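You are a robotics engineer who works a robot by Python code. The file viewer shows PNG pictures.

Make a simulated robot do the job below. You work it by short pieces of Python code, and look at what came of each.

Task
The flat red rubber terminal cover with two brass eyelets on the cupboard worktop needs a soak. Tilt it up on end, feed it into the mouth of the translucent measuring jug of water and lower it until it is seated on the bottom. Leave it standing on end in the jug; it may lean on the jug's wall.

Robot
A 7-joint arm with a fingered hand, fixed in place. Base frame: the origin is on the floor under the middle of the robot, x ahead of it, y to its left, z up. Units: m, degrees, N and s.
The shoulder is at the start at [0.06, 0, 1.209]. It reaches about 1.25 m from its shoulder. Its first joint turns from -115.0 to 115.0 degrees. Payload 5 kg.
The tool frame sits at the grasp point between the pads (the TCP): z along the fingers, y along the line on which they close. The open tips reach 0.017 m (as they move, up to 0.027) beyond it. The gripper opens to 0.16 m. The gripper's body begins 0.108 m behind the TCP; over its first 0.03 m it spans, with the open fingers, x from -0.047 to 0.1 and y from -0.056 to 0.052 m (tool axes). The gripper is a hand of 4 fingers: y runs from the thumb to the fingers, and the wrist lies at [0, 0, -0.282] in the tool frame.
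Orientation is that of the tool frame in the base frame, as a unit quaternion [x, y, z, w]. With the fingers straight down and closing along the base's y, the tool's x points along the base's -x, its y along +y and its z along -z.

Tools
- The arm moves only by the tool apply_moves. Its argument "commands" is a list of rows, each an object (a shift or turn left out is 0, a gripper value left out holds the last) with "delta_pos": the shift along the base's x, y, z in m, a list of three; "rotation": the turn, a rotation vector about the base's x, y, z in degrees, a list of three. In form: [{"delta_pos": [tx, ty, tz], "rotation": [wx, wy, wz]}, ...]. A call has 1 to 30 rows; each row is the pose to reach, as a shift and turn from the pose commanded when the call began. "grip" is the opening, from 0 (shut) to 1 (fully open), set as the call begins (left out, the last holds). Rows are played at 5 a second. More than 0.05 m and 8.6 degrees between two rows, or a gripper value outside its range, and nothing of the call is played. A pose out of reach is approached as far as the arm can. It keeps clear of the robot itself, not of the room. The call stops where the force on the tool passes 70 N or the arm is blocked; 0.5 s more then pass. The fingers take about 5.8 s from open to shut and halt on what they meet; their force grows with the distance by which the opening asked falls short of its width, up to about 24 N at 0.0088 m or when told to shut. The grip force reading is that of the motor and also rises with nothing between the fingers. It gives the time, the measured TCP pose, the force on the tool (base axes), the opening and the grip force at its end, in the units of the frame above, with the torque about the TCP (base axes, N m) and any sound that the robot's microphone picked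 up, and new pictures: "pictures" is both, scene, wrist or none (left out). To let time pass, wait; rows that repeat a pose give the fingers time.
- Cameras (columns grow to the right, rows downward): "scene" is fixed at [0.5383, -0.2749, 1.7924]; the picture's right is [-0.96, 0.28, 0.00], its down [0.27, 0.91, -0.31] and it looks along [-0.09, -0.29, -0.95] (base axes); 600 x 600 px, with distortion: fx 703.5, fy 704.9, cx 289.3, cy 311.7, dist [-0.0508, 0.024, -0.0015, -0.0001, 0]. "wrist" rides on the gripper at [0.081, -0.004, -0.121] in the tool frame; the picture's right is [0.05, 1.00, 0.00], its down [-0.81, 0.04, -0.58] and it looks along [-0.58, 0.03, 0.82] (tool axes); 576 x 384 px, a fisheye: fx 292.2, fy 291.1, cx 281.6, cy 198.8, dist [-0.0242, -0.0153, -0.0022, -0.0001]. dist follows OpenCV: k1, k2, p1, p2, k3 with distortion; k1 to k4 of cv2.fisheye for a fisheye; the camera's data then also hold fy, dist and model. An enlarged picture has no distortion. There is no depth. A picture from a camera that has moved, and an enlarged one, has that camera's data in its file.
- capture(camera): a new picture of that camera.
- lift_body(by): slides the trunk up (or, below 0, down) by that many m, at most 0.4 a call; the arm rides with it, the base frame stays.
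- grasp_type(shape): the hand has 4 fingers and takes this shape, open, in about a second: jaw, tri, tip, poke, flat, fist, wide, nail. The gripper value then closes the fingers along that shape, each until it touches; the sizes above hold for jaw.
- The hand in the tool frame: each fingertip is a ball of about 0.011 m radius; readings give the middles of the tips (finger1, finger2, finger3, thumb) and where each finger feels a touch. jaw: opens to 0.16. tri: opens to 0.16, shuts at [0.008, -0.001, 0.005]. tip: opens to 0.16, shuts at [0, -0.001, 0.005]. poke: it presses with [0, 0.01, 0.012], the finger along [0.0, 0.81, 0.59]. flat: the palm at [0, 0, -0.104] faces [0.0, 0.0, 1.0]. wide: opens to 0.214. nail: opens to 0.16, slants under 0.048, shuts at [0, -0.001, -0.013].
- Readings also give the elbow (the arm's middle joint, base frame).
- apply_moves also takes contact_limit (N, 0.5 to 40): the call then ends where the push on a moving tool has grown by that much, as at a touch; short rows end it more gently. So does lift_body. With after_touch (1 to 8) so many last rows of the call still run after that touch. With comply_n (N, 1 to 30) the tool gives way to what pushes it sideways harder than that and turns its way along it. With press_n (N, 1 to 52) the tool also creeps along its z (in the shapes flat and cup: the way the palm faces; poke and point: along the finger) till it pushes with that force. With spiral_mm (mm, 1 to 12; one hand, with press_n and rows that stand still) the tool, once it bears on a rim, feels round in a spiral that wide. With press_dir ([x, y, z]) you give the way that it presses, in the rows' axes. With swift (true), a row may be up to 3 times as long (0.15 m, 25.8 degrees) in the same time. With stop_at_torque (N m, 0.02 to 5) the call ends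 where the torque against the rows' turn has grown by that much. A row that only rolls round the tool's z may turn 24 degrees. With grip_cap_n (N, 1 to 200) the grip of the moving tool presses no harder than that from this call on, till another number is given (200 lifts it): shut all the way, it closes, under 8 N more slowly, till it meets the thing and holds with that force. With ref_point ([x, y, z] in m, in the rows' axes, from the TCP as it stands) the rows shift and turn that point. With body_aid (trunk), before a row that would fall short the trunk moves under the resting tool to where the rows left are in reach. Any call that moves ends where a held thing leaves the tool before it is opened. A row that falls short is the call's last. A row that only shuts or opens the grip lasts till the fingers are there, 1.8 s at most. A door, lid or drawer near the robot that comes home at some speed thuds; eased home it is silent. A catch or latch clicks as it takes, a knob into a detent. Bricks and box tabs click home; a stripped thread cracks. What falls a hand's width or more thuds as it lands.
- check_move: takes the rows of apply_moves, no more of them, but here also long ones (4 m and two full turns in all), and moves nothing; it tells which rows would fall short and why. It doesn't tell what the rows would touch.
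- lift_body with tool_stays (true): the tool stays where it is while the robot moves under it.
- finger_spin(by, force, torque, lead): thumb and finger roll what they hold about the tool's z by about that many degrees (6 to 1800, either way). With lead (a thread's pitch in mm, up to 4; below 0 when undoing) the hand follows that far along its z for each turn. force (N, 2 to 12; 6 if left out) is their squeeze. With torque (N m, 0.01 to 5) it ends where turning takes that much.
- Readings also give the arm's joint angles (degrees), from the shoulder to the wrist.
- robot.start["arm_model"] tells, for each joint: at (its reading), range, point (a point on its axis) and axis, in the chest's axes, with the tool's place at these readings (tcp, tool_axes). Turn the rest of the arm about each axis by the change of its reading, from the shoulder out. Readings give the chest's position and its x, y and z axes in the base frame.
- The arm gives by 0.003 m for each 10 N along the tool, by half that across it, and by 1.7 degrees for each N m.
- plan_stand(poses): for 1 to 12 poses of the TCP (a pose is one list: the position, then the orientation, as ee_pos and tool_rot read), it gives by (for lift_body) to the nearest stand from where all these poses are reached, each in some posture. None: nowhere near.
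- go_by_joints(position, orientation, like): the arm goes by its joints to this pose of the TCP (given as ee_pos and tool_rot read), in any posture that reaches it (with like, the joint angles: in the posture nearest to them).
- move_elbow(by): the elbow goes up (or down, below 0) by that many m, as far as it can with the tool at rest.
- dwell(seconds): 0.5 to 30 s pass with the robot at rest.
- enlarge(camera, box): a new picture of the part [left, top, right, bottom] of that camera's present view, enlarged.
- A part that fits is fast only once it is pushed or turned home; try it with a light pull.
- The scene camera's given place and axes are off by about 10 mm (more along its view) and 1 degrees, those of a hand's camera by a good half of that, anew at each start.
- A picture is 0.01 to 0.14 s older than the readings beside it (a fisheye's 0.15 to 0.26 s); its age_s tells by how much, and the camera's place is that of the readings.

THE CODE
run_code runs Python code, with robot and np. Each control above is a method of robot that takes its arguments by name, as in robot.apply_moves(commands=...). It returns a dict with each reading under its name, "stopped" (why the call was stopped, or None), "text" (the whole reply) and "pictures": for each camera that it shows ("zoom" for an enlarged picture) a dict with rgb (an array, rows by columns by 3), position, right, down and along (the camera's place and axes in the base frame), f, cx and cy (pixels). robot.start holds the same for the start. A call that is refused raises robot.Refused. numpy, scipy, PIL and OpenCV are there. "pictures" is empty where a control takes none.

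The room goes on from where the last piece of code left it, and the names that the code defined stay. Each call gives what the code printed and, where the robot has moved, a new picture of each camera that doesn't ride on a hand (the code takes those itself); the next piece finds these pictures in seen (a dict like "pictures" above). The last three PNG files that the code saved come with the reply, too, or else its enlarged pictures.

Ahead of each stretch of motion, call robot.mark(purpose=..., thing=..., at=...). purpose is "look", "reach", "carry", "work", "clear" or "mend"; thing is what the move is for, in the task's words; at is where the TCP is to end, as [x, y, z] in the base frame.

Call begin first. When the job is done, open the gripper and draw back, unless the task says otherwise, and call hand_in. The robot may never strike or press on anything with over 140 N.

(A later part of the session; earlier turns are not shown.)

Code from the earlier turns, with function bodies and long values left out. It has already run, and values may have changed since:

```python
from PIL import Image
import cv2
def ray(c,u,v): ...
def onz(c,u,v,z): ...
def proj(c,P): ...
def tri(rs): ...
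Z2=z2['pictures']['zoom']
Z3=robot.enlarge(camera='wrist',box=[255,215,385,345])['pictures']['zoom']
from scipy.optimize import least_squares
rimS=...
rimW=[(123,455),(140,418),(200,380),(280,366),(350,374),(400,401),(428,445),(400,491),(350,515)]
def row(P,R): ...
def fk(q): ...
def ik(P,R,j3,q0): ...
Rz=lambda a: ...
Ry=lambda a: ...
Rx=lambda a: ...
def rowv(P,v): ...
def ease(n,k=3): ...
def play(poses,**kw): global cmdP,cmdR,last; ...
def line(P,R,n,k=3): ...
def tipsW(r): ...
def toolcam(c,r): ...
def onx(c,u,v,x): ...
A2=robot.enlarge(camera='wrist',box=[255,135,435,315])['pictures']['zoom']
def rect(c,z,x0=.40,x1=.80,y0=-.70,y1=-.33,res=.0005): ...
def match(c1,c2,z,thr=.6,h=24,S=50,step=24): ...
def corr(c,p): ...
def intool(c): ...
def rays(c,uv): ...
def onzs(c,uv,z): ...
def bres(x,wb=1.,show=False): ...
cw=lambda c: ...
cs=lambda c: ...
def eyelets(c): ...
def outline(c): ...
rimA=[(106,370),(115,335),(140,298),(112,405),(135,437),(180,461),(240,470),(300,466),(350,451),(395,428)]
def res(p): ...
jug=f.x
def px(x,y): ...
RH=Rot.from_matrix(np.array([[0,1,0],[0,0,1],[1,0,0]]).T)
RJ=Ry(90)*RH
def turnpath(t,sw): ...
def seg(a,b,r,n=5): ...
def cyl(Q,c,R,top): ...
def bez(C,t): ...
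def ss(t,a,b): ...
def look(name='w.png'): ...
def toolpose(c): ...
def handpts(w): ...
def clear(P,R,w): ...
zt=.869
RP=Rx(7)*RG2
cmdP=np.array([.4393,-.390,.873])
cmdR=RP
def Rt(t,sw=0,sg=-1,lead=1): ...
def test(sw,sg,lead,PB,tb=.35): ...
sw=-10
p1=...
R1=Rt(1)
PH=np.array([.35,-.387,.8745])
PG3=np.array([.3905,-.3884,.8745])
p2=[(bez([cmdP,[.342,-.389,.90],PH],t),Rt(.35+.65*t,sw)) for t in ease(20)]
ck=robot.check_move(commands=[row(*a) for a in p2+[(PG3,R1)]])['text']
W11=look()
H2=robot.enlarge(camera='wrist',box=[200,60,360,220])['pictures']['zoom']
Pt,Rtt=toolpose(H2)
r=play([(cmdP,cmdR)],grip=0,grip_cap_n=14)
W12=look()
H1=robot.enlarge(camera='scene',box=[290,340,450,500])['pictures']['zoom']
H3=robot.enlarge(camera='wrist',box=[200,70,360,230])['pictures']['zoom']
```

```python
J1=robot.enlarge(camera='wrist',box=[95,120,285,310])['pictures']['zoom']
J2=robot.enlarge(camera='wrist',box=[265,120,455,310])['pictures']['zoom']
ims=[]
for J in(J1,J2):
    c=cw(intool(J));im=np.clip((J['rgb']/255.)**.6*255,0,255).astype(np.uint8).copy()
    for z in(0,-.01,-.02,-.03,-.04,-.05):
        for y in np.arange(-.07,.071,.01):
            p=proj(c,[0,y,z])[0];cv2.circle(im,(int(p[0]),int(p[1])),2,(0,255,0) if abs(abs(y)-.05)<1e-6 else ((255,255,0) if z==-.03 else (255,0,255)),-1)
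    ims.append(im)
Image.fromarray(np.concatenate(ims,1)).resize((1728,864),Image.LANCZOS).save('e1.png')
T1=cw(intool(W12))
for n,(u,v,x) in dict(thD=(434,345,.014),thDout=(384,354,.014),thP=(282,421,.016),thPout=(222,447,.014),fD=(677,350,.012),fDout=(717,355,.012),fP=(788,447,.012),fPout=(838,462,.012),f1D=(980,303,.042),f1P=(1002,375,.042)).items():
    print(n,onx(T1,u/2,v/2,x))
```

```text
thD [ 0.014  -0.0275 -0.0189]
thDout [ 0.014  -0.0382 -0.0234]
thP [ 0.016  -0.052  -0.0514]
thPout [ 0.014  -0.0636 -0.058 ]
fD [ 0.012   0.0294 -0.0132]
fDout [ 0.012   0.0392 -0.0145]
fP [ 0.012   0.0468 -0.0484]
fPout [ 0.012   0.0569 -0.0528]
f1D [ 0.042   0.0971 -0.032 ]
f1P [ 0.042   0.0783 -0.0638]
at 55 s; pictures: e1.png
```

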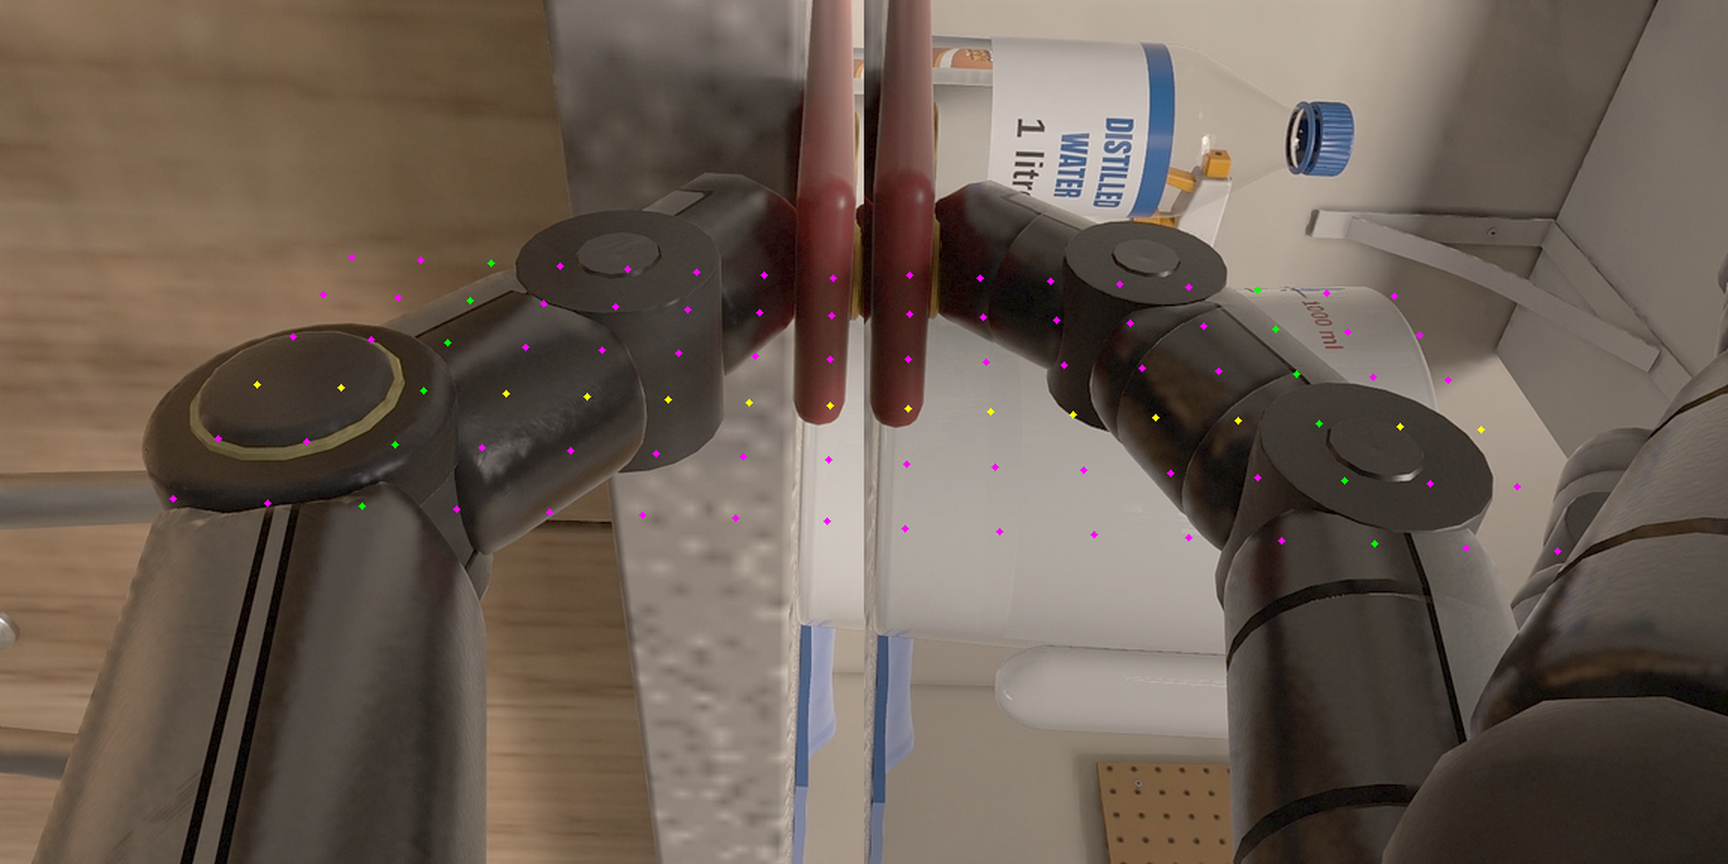

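```python
PJ=np.array([.507,-.533,1.15]);RJ2=Rz(-11)*RJ
path=[]
for t in ease(28):
    P=bez([cmdP,cmdP+[0,0,.12],[.42,-.385,1.16],[.48,-.43,1.19],PJ],t)
    a=ss(t,.03,.85)
    path.append((P,Rz(-2-9*ss(t,.55,1))*Ry(90*a)*RH))
cov=np.array([[x,y,z] for x in(-.021,.021) for y,z in((-.02,.111),(.004,.111),(-.01,.05))])
for P,R in path:
    Q=P+R.apply(cov);print(P,clear(P,R,.005),round((Q[:,2].min()-zt)*1000),round(cyl(Q,jug[:2],.061,1.016).min()*1000))
ck=robot.check_move(commands=[row(*a) for a in path+[([.507,-.533,.98],RJ2)]])['text'];print(ck)
assert ck.startswith('every') and min(cyl(P+R.apply(cov),jug[:2],.061,1.016).min() for P,R in path)>.015
robot.mark(purpose='carry',thing='red rubber terminal cover',at=[.507,-.533,.983])
r=play(path)
W13=look();print(toolpose(W13)[0],tipsW(r))
K1=robot.enlarge(camera='wrist',box=[180,20,380,220])['pictures']['zoom'];Image.fromarray(K1['rgb']).save('e2.png')
```

```text
[ 0.3905 -0.3884  0.8793] [330.  78. 410.   9.] -10 58
[ 0.3907 -0.3884  0.8891] [330.  79. 410.   9.] 0 58
[ 0.3911 -0.3884  0.9041] [329.  80. 411.  15.] 12 58
[ 0.3923 -0.3884  0.9245] [328.  85. 411.  31.] 26 58
[ 0.394  -0.3886  0.9452] [324.  90. 412.  49.] 40 58
[ 0.3962 -0.3889  0.9658] [317.  98. 413.  68.] 54 57
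[ 0.399  -0.3895  0.9862] [310.  98. 415.  87.] 66 57
[ 0.4022 -0.3905  1.0062] [303.  95. 417. 107.] 78 56
[ 0.406  -0.3918  1.0255] [296.  93. 419. 127.] 90 55
[ 0.4103 -0.3936  1.0441] [289.  94. 421. 146.] 100 53
[ 0.4149 -0.3959  1.0617] [277.  96. 423. 164.] 110 51
[ 0.42   -0.3988  1.0783] [266.  98. 424. 181.] 120 48
[ 0.4255 -0.4024  1.0936] [255. 102. 425. 197.] 129 45
[ 0.4312 -0.4066  1.1077] [243. 106. 418. 212.] 138 41
[ 0.4373 -0.4115  1.1203] [232. 111. 410. 226.] 146 38
[ 0.4435 -0.4172  1.1314] [220. 116. 401. 238.] 154 36
[ 0.45   -0.4237  1.1409] [208. 120. 393. 249.] 161 34
[ 0.4565 -0.4311  1.1488] [196. 124. 384. 258.] 168 33
[ 0.4631 -0.4393  1.1551] [185. 127. 374. 266.] 173 33
[ 0.4697 -0.4485  1.1597] [173. 129. 364. 271.] 178 34
[ 0.4762 -0.4587  1.1627] [162. 130. 355. 275.] 181 35
[ 0.4826 -0.4698  1.1639] [152. 130. 346. 277.] 183 36
[ 0.4887 -0.482   1.1635] [143. 130. 338. 277.] 184 37
[ 0.4945 -0.4952  1.1616] [138. 128. 334. 275.] 182 35
[ 0.4999 -0.5095  1.158 ] [128. 124. 330. 271.] 178 31
[ 0.5036 -0.521   1.1544] [120. 120. 326. 267.] 174 27
[ 0.5059 -0.5289  1.1516] [116. 118. 324. 265.] 172 25
[ 0.507 -0.533  1.15 ] [113. 116. 323. 263.] 170 23
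every row is in reach
fingertips at the last pose, as now bent (base frame): [[0.619, -0.524, 0.984], [0.518, -0.535, 0.974], [0.609, -0.583, 0.983], [0.493, -0.53, 0.977]]
time: 61.8
ee_pos: [0.5073, -0.5335, 1.15]
tool_rot: [0.772, 0.635, 0.0, 0.0]
ft_force: [-0.5, 1.0, -0.5]
torque: [0.0, -0.03, 0.01]
grip_width: 0.0041
grip_force: 14.2
shape: tip
fingertips: [[0.0295, 0.0933, 0.0049], [-0.0008, 0.0121, 0.0053], [-0.0297, 0.0957, 0.0037], [0.0003, -0.014, 0.0029]]
touch: [-, [-0.0004, 0.0023, 0.0063], -, [-0.0005, -0.0043, 0.0038]]
joint angles: [16.0, 37.5, -50.5, 91.7, -149.0, -65.8, 117.3]
elbow: [0.3638, -0.1212, 1.5892]
joints allow a turn about the tool's z of: [80.0, -300.0]
trunk travel left (down, up): [-0.564, 0.426]
chest position: [-0.0001, -0.0004, 1.2087]
chest axes: [[1.0, 0.0, 0.0], [0.0, 1.0, 0.0], [0.0, 0.0, 1.0]]
[ 0.5063 -0.5316  1.1504] [[ 0.6045 -0.5226  1.1451]
 [ 0.519  -0.5366  1.1447]
 [ 0.5955 -0.5811  1.1463]
 [ 0.4936 -0.5305  1.1471]]
at 62 s; pictures: scene, w.png, e2.png
```

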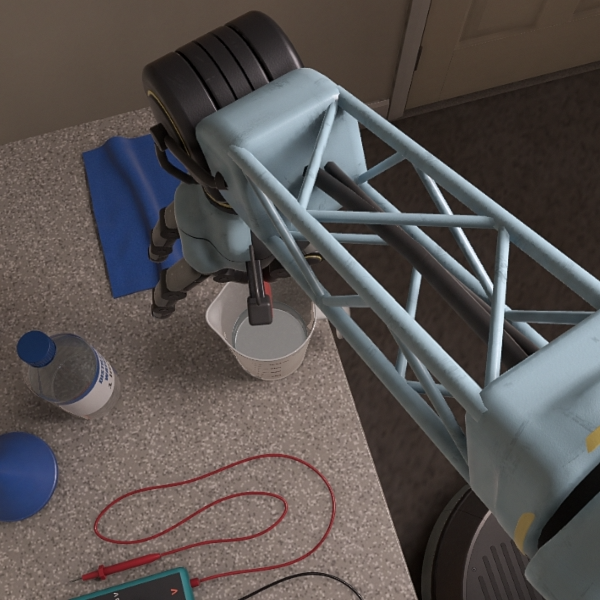

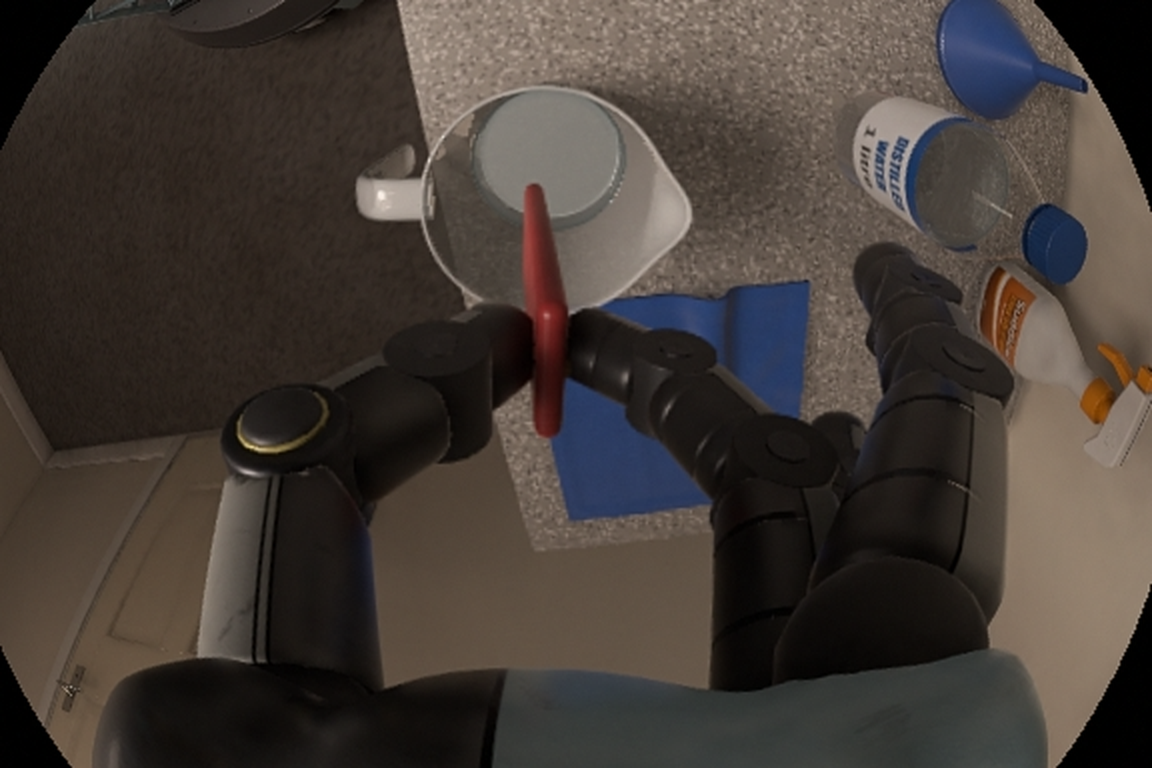

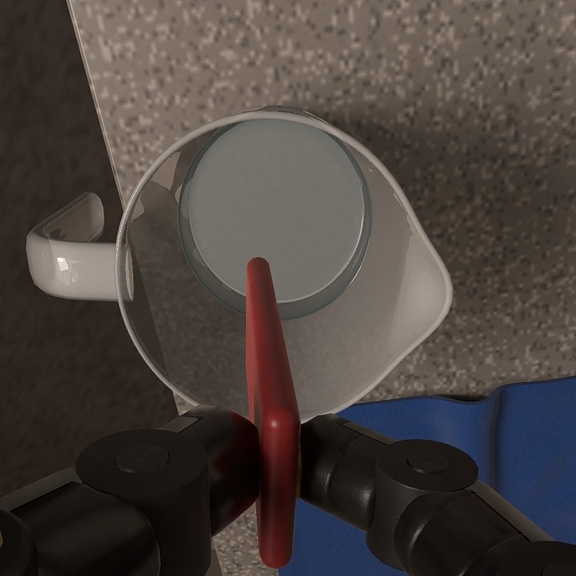

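```python
c=cw(K1);ct=cw(intool(K1))
rimK=[(119,265),(127,215),(155,168),(200,131),(265,114),(320,122),(360,147),(125,315),(150,370),(175,396)]
Q=onzs(c,rimK,jug[2])
f=least_squares(lambda p:np.linalg.norm(Q[:,:2]-p[:2],axis=1)-p[2],[.5,-.53,.06]);print('rim',f.x,np.round(f.fun*1000,1))
def res(p):
    r=[]
    for c_,pts in((cs(Z2),rimS[:10]+rimS[11:12]),(cw(Z3),rimW),(cw(A2),rimA),(c,rimK)):
        r+=list(np.linalg.norm(onzs(c_,pts,p[2])[:,:2]-p[:2],axis=1)-p[3])
    return r
print(least_squares(res,jug).x,'spout',onz(c,450,293,jug[2]))
print('lower corner now',onx(ct,259,258,.0195),'before',onx(cw(intool(H3)),277,105,.0195))
print('upper corner now',onx(ct,279,420,.0185),'before',onx(cw(intool(H3)),272,331,.0185))
print('upper far',onx(ct,275,567,-.02),onx(cw(intool(H3)),265,533,-.02))
```

```text
rim [ 0.5017 -0.5338  0.0605] [-0.7  0.1  0.1  0.4  0.4  0.4 -0.9 -0.7  0.4  0.4]
[ 0.502  -0.532   1.0141  0.0592] spout [ 0.57   -0.5429  1.014 ]
lower corner now [ 0.0195 -0.0092  0.1024] before [ 0.0195 -0.002   0.1027]
upper corner now [ 0.0185 -0.0011 -0.0095] before [ 0.0185 -0.0014 -0.0103]
upper far [-0.02   -0.0005 -0.0091] [-0.02   -0.0011 -0.0092]
at 62 s; pictures: none, as the robot has not moved
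```

```python
RJ3=Rz(-10)*Ry(-3)*RJ;PI=np.array([.5093,-.5348,1.002])
robot.mark(purpose='carry',thing='red rubber terminal cover',at=[.5093,-.5348,.982])
r=play(line(PI,RJ3,15,4))
W14=look();print(toolpose(W14)[0],tipsW(r))
K2=robot.enlarge(camera='wrist',box=[120,20,460,330])['pictures']['zoom'];Image.fromarray(K2['rgb']).save('e2.png')
```

```text
time: 65.2
ee_pos: [0.5096, -0.5355, 1.0016]
tool_rot: [0.767, 0.641, 0.016, 0.017]
ft_force: [0.2, -0.2, 0.2]
torque: [-0.01, 0.0, 0.01]
grip_width: 0.0041
grip_force: 14.5
shape: tip
fingertips: [[0.0295, 0.0933, 0.0049], [-0.0008, 0.0121, 0.0053], [-0.0297, 0.0957, 0.0037], [0.0003, -0.014, 0.0029]]
touch: [-, [0.0002, 0.0033, 0.0055], -, [0.0007, -0.0041, 0.0035]]
joint angles: [20.8, 44.8, -42.8, 98.6, -139.2, -51.1, 108.8]
elbow: [0.4007, -0.1602, 1.544]
joints allow a turn about the tool's z of: [80.0, -290.0]
trunk travel left (down, up): [-0.564, 0.426]
chest position: [0.0002, -0.0006, 1.2089]
chest axes: [[1.0, 0.0, -0.0003], [0.0, 1.0, 0.0002], [0.0003, -0.0002, 1.0]]
[ 0.509  -0.5336  1.0009] [[ 0.6068 -0.523   1.0011]
 [ 0.5216 -0.5385  0.9969]
 [ 0.5986 -0.5817  1.0023]
 [ 0.496  -0.5327  0.9981]]
at 65 s; pictures: scene, w.png, e2.png
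```

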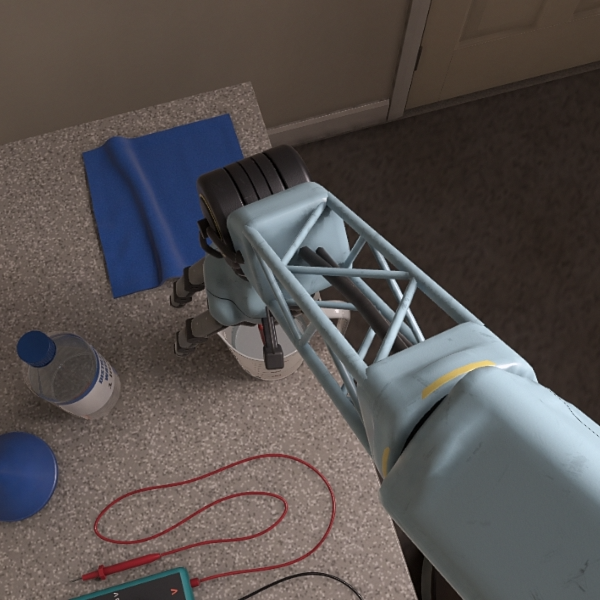

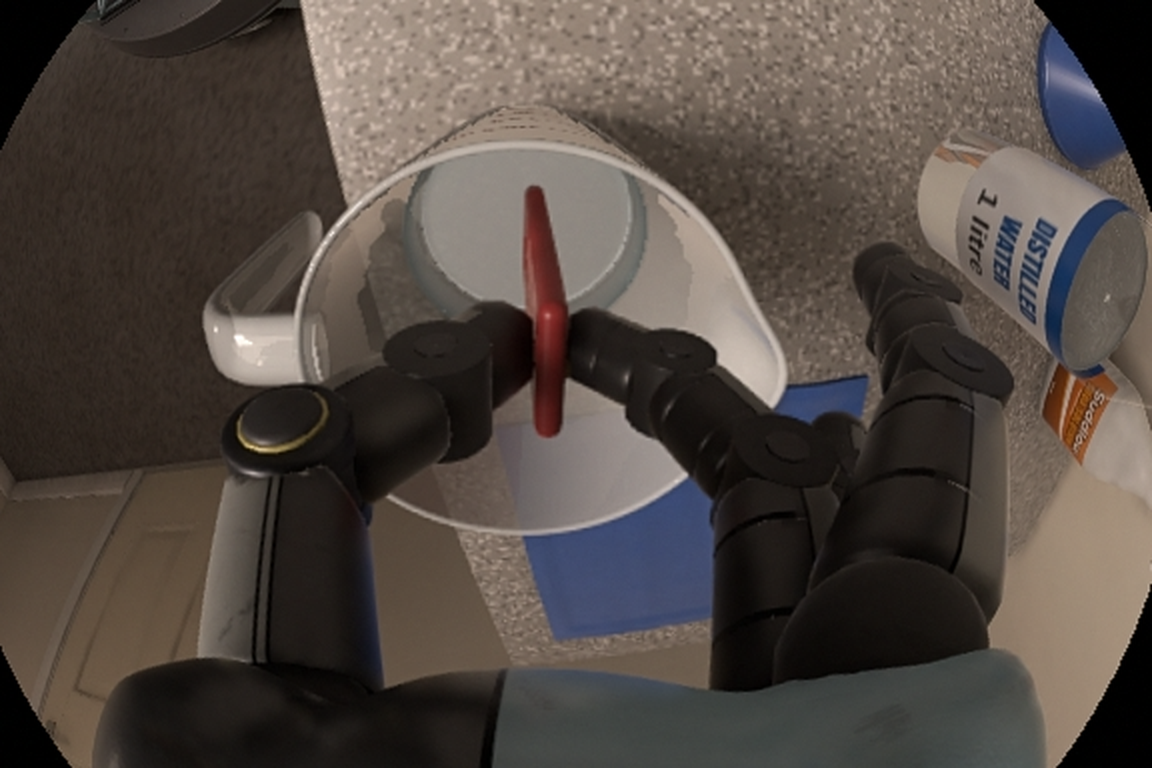

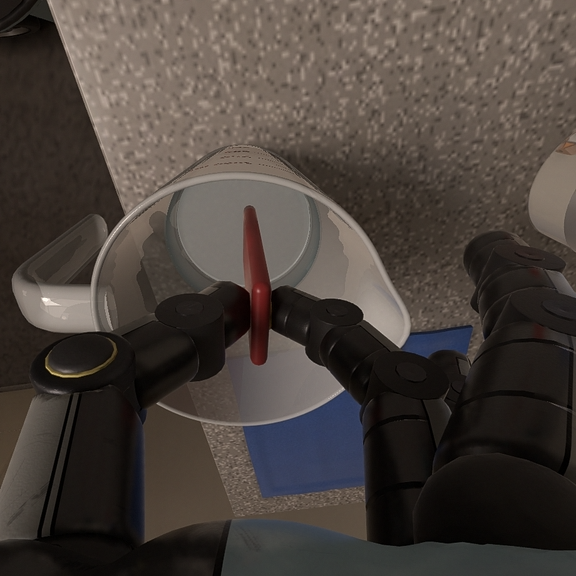

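```python
r=play([(np.array([.5090,-.5348,z]),RJ3) for z in(.998,.993,.989,.986,.984,.9825,.981,.9795,.978,.9765,.975)],contact_limit=2.5)
W15=look();print(toolpose(W15)[0],tipsW(r))
K3=robot.enlarge(camera='wrist',box=[120,20,460,330])['pictures']['zoom'];Image.fromarray(K3['rgb']).save('e2.png')
Pt,Rtt=toolpose(W15);print('lower end',Pt+Rtt.apply([0,-.0092,.108]))
```

```text
time: 67.1
ee_pos: [0.5083, -0.5346, 0.9845]
tool_rot: [0.767, 0.641, 0.016, 0.017]
ft_force: [-0.5, -0.5, 2.0]
torque: [0.01, 0.01, 0.0]
grip_width: 0.0041
grip_force: 14.3
shape: tip
fingertips: [[0.0295, 0.0933, 0.0049], [-0.0008, 0.0121, 0.0053], [-0.0297, 0.0957, 0.0037], [0.0003, -0.014, 0.0029]]
touch: [-, [0.0001, 0.0034, 0.0066], -, [-0.0008, -0.004, 0.0042]]
joint angles: [21.3, 46.1, -42.1, 98.9, -137.8, -49.7, 107.6]
elbow: [0.4063, -0.1669, 1.5316]
joints allow a turn about the tool's z of: [80.0, -290.0]
trunk travel left (down, up): [-0.564, 0.426]
chest position: [0.0, -0.0005, 1.2089]
chest axes: [[1.0, 0.0, -0.0001], [0.0, 1.0, 0.0001], [0.0001, -0.0001, 1.0]]
stopped in row 7: the force on the tool changed by as much as was asked; the commanded pose now lies on the row's line, as far along as the tool got
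[ 0.508  -0.5345  0.9823] [[ 0.6055 -0.5221  0.984 ]
 [ 0.5203 -0.5376  0.9798]
 [ 0.5973 -0.5808  0.9852]
 [ 0.4947 -0.5318  0.981 ]]
lower end [ 0.5042 -0.5334  0.874 ]
at 67 s; pictures: scene, w.png, e2.png
```

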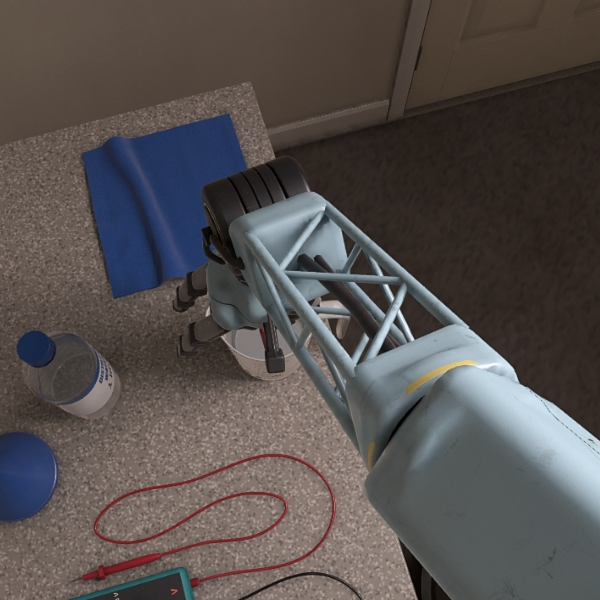

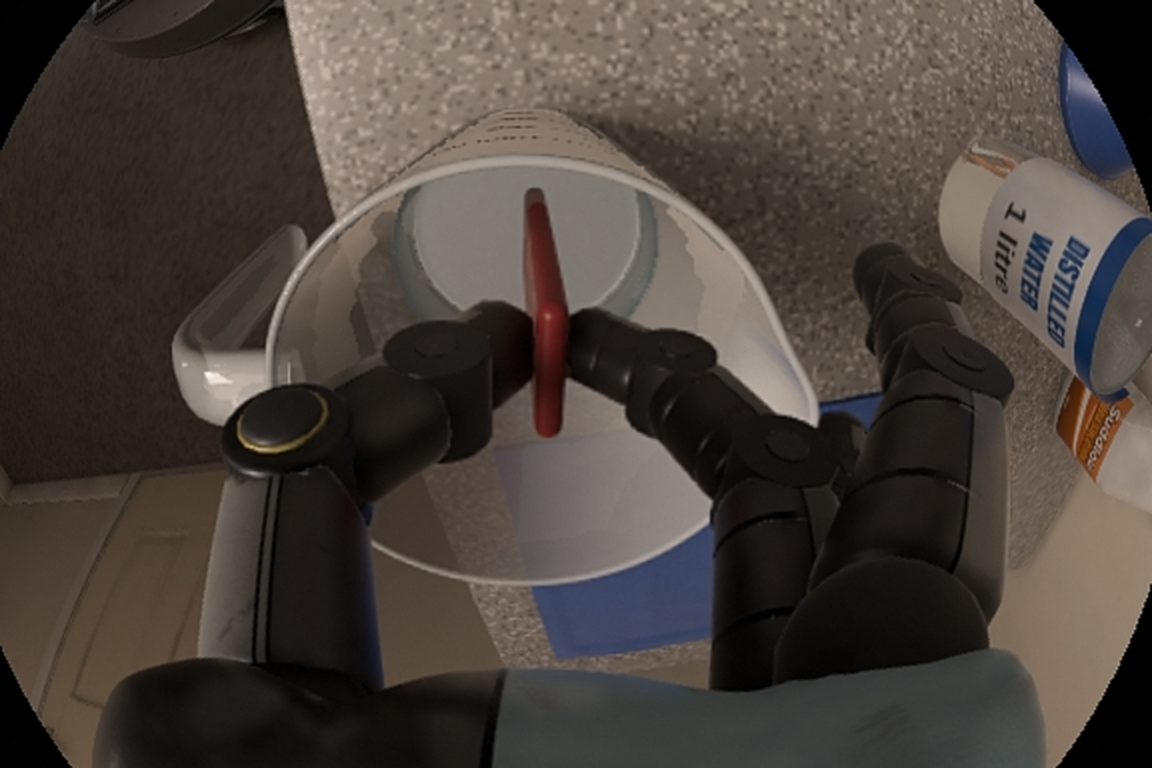

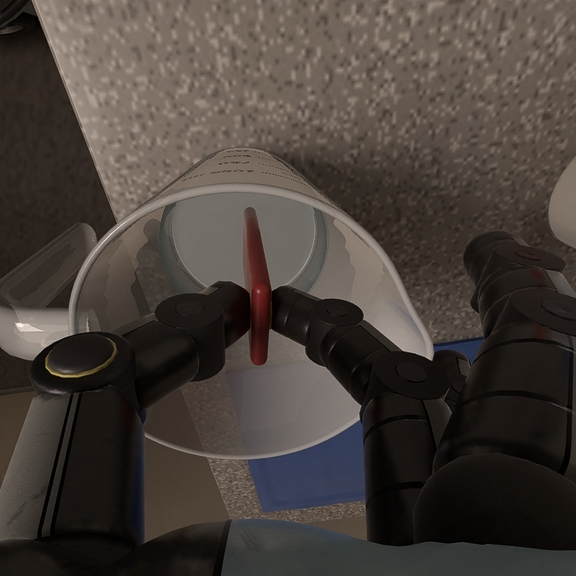

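```python
cmdP=np.array([.5090,-.5348,.983]);cmdR=RJ3
robot.mark(purpose='clear',thing='red rubber terminal cover',at=[.40,-.52,1.13])
r=play([(cmdP,cmdR)],grip=.105)
W16=look()
```

```text
time: 68.6
ee_pos: [0.5087, -0.5345, 0.9845]
tool_rot: [0.767, 0.641, 0.015, 0.018]
ft_force: [0.7, -0.5, 0.3]
mean force: [0.45, -0.33, 0.45]
torque: [0.01, 0.06, -0.02]
grip_width: 0.0186
grip_force: 0.0
shape: tip
fingertips: [[0.0297, 0.1218, -0.0131], [0.0003, 0.0189, 0.0063], [-0.0296, 0.1213, -0.0129], [0.0004, -0.0212, 0.0046]]
touch: [-, -, -, [-0.0025, -0.0637, -0.0339]]
joint angles: [21.2, 46.2, -42.2, 98.8, -137.9, -49.8, 107.8]
elbow: [0.4066, -0.1649, 1.5311]
joints allow a turn about the tool's z of: [80.0, -290.0]
trunk travel left (down, up): [-0.564, 0.426]
chest position: [0.0001, -0.0005, 1.2089]
chest axes: [[1.0, 0.0001, -0.0002], [-0.0001, 1.0, 0.0001], [0.0002, -0.0001, 1.0]]
at 69 s; pictures: scene, w.png
```

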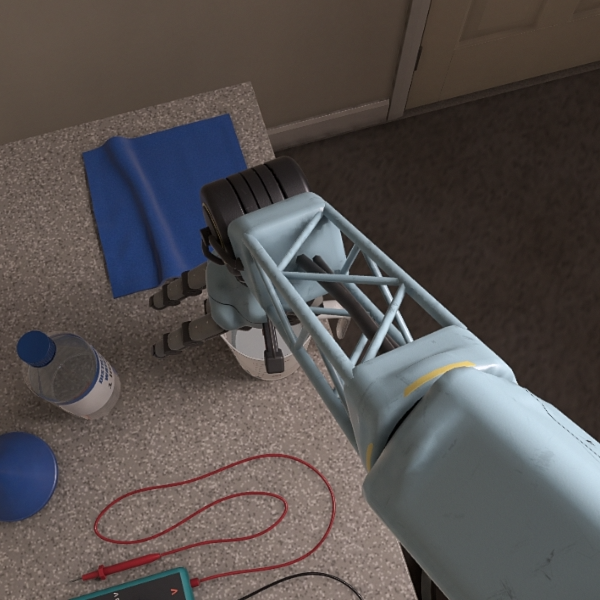

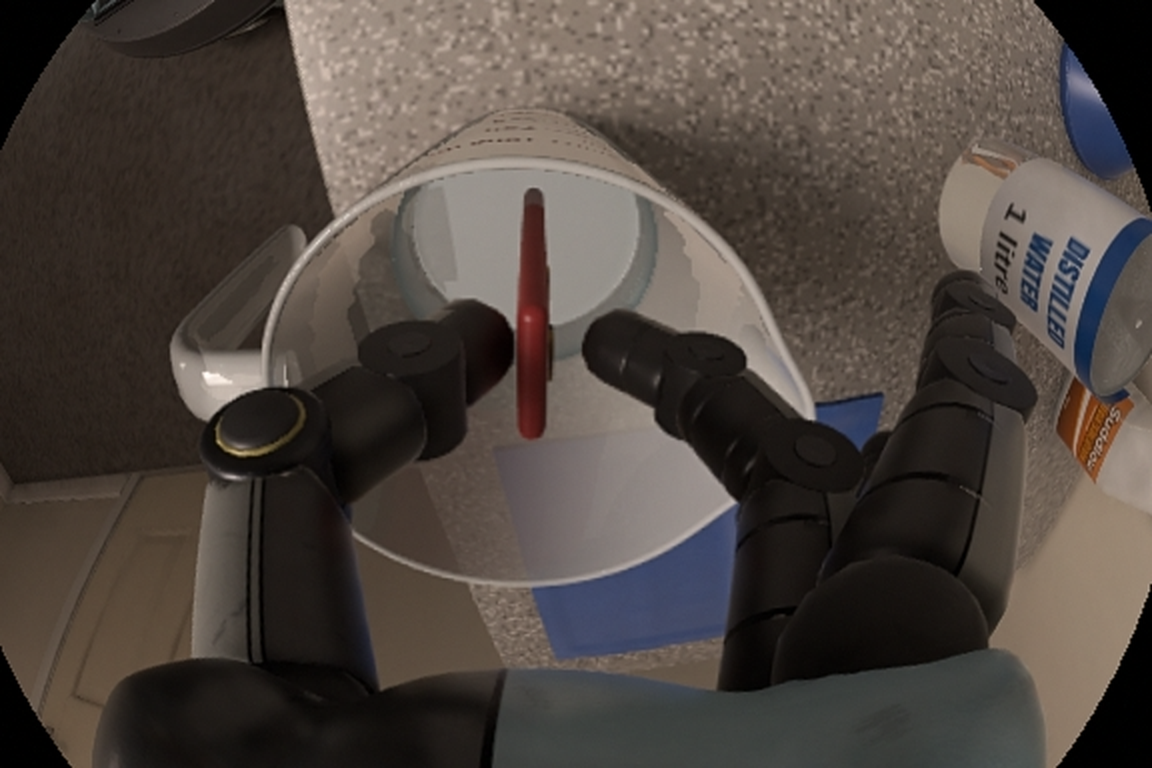

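```python
b=cmdP.copy()
r=play([(b+[dx,-dx*.18,dz],RJ3) for dx,dz in[(-.0005,.003),(-.0018,.008),(-.003,.015),(-.0035,.025),(-.0035,.038),(-.0035,.054),(-.0035,.07)]],pictures='wrist')
Image.fromarray(r['pictures']['wrist']['rgb']).save('e1.png')
assert r['stopped'] is None
r=play([(bez([cmdP,cmdP+[0,0,.05],[.42,-.545,1.13],[.33,-.56,1.13]],t),RJ3) for t in ease(14,2)],grip=.6,grip_cap_n=200)
W17=look()
L1=robot.enlarge(camera='scene',box=[190,235,370,415])['pictures']['zoom']
Image.fromarray(np.concatenate([L1['rgb'],Z2['rgb']],1)).save('e2.png')
```

```text
time: 70.5
ee_pos: [0.5066, -0.5334, 1.0534]
tool_rot: [0.765, 0.644, 0.017, 0.02]
ft_force: [0.0, 0.3, -0.6]
torque: [0.01, 0.0, -0.03]
grip_width: 0.0176
grip_force: 0.1
shape: tip
fingertips: [[0.03, 0.125, -0.0151], [0.0003, 0.0189, 0.0063], [-0.0294, 0.1228, -0.0132], [-0.0001, -0.0209, 0.0036]]
joint angles: [18.9, 41.4, -45.8, 98.1, -141.8, -54.7, 110.0]
elbow: [0.3843, -0.1444, 1.5638]
joints allow a turn about the tool's z of: [80.0, -290.0]
trunk travel left (down, up): [-0.564, 0.426]
chest position: [-0.0003, 0.0004, 1.209]
chest axes: [[1.0, 0.0, -0.0003], [0.0, 1.0, 0.0001], [0.0003, -0.0001, 1.0]]
time: 73.8
ee_pos: [0.3301, -0.5614, 1.1298]
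tool_rot: [0.764, 0.644, 0.017, 0.02]
ft_force: [0.2, -0.1, -0.2]
torque: [0.01, 0.02, -0.01]
grip_width: 0.0945
grip_force: 0.0
shape: tip
fingertips: [[0.03, 0.125, -0.0151], [0.0003, 0.0576, 0.0057], [-0.0294, 0.1228, -0.0132], [-0.0007, -0.0599, 0.0053]]
joint angles: [25.5, 30.2, -52.2, 106.2, -148.5, -57.0, 98.3]
elbow: [0.2935, -0.1494, 1.6259]
joints allow a turn about the tool's z of: [100.0, -280.0]
trunk travel left (down, up): [-0.564, 0.426]
chest position: [-0.0005, 0.0004, 1.2085]
chest axes: [[1.0, 0.0, -0.0001], [0.0, 1.0, 0.0001], [0.0001, -0.0001, 1.0]]
at 74 s; pictures: scene, e1.png, w.png, e2.png
```

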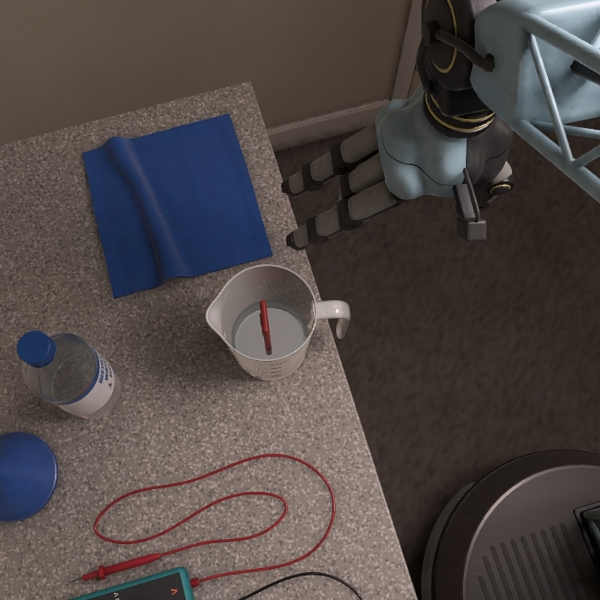

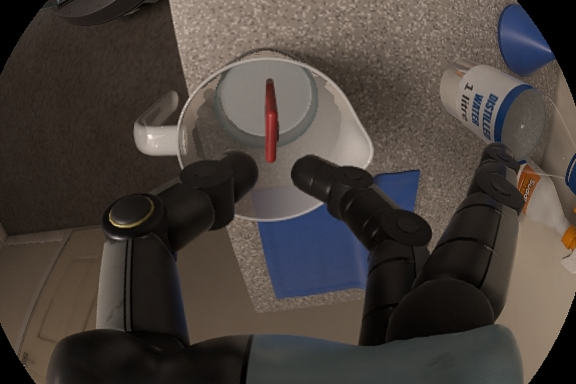

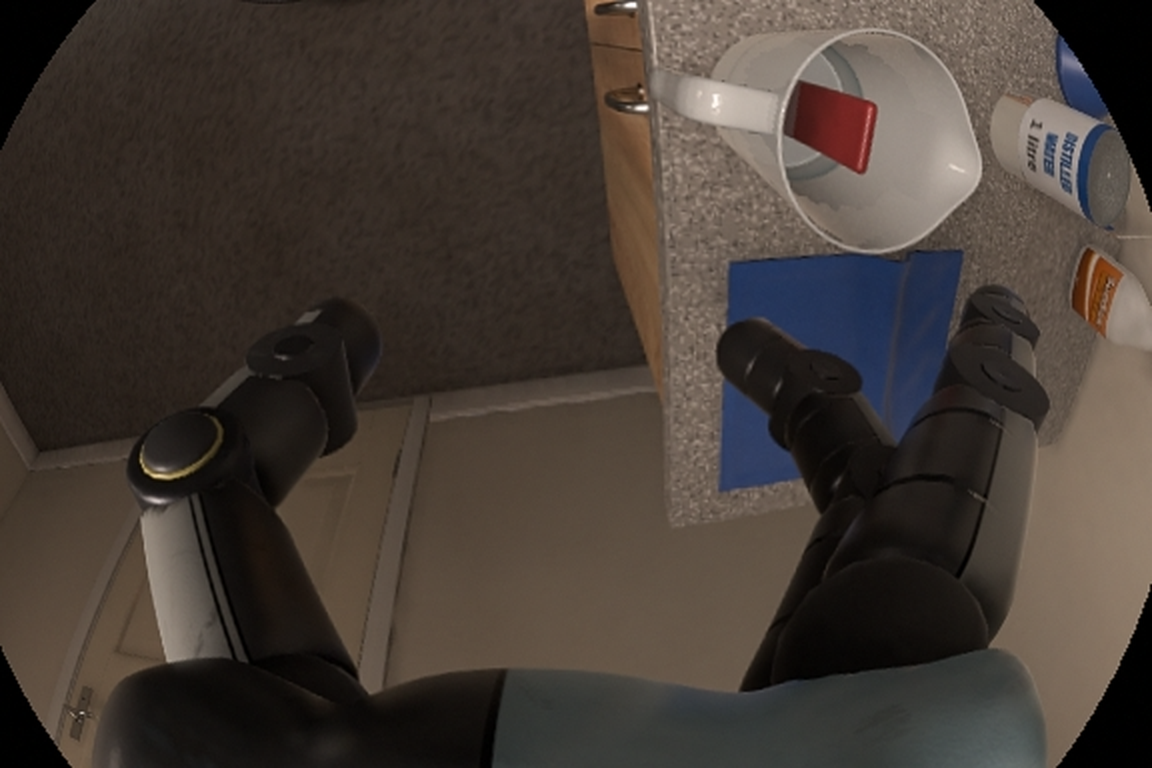

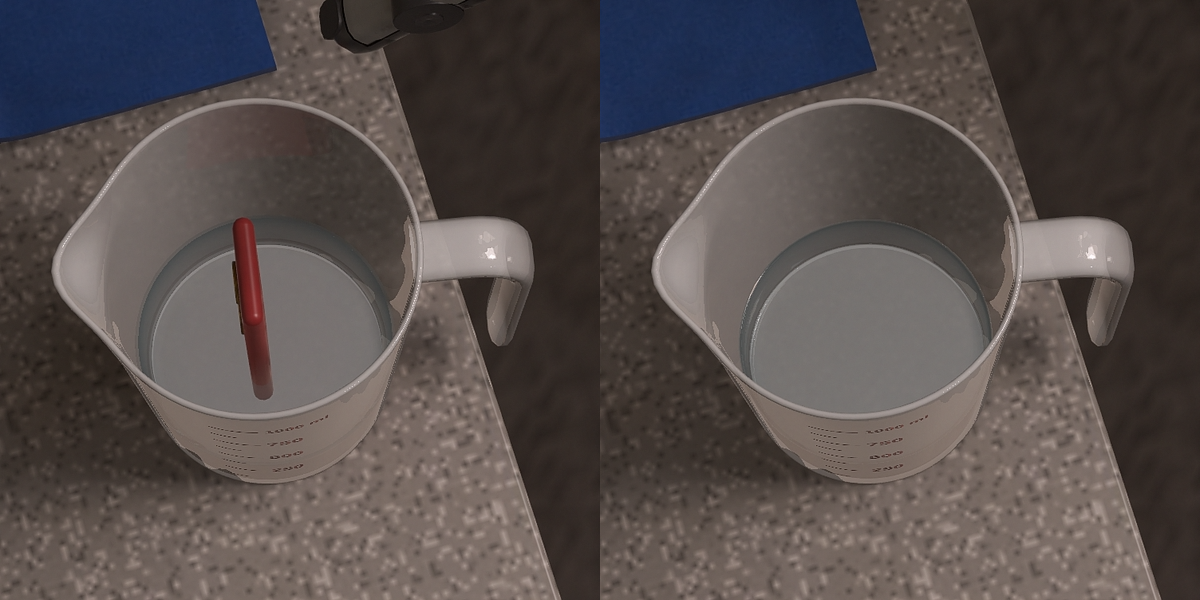

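Request:
hand_in()

```text
Handed in.
```

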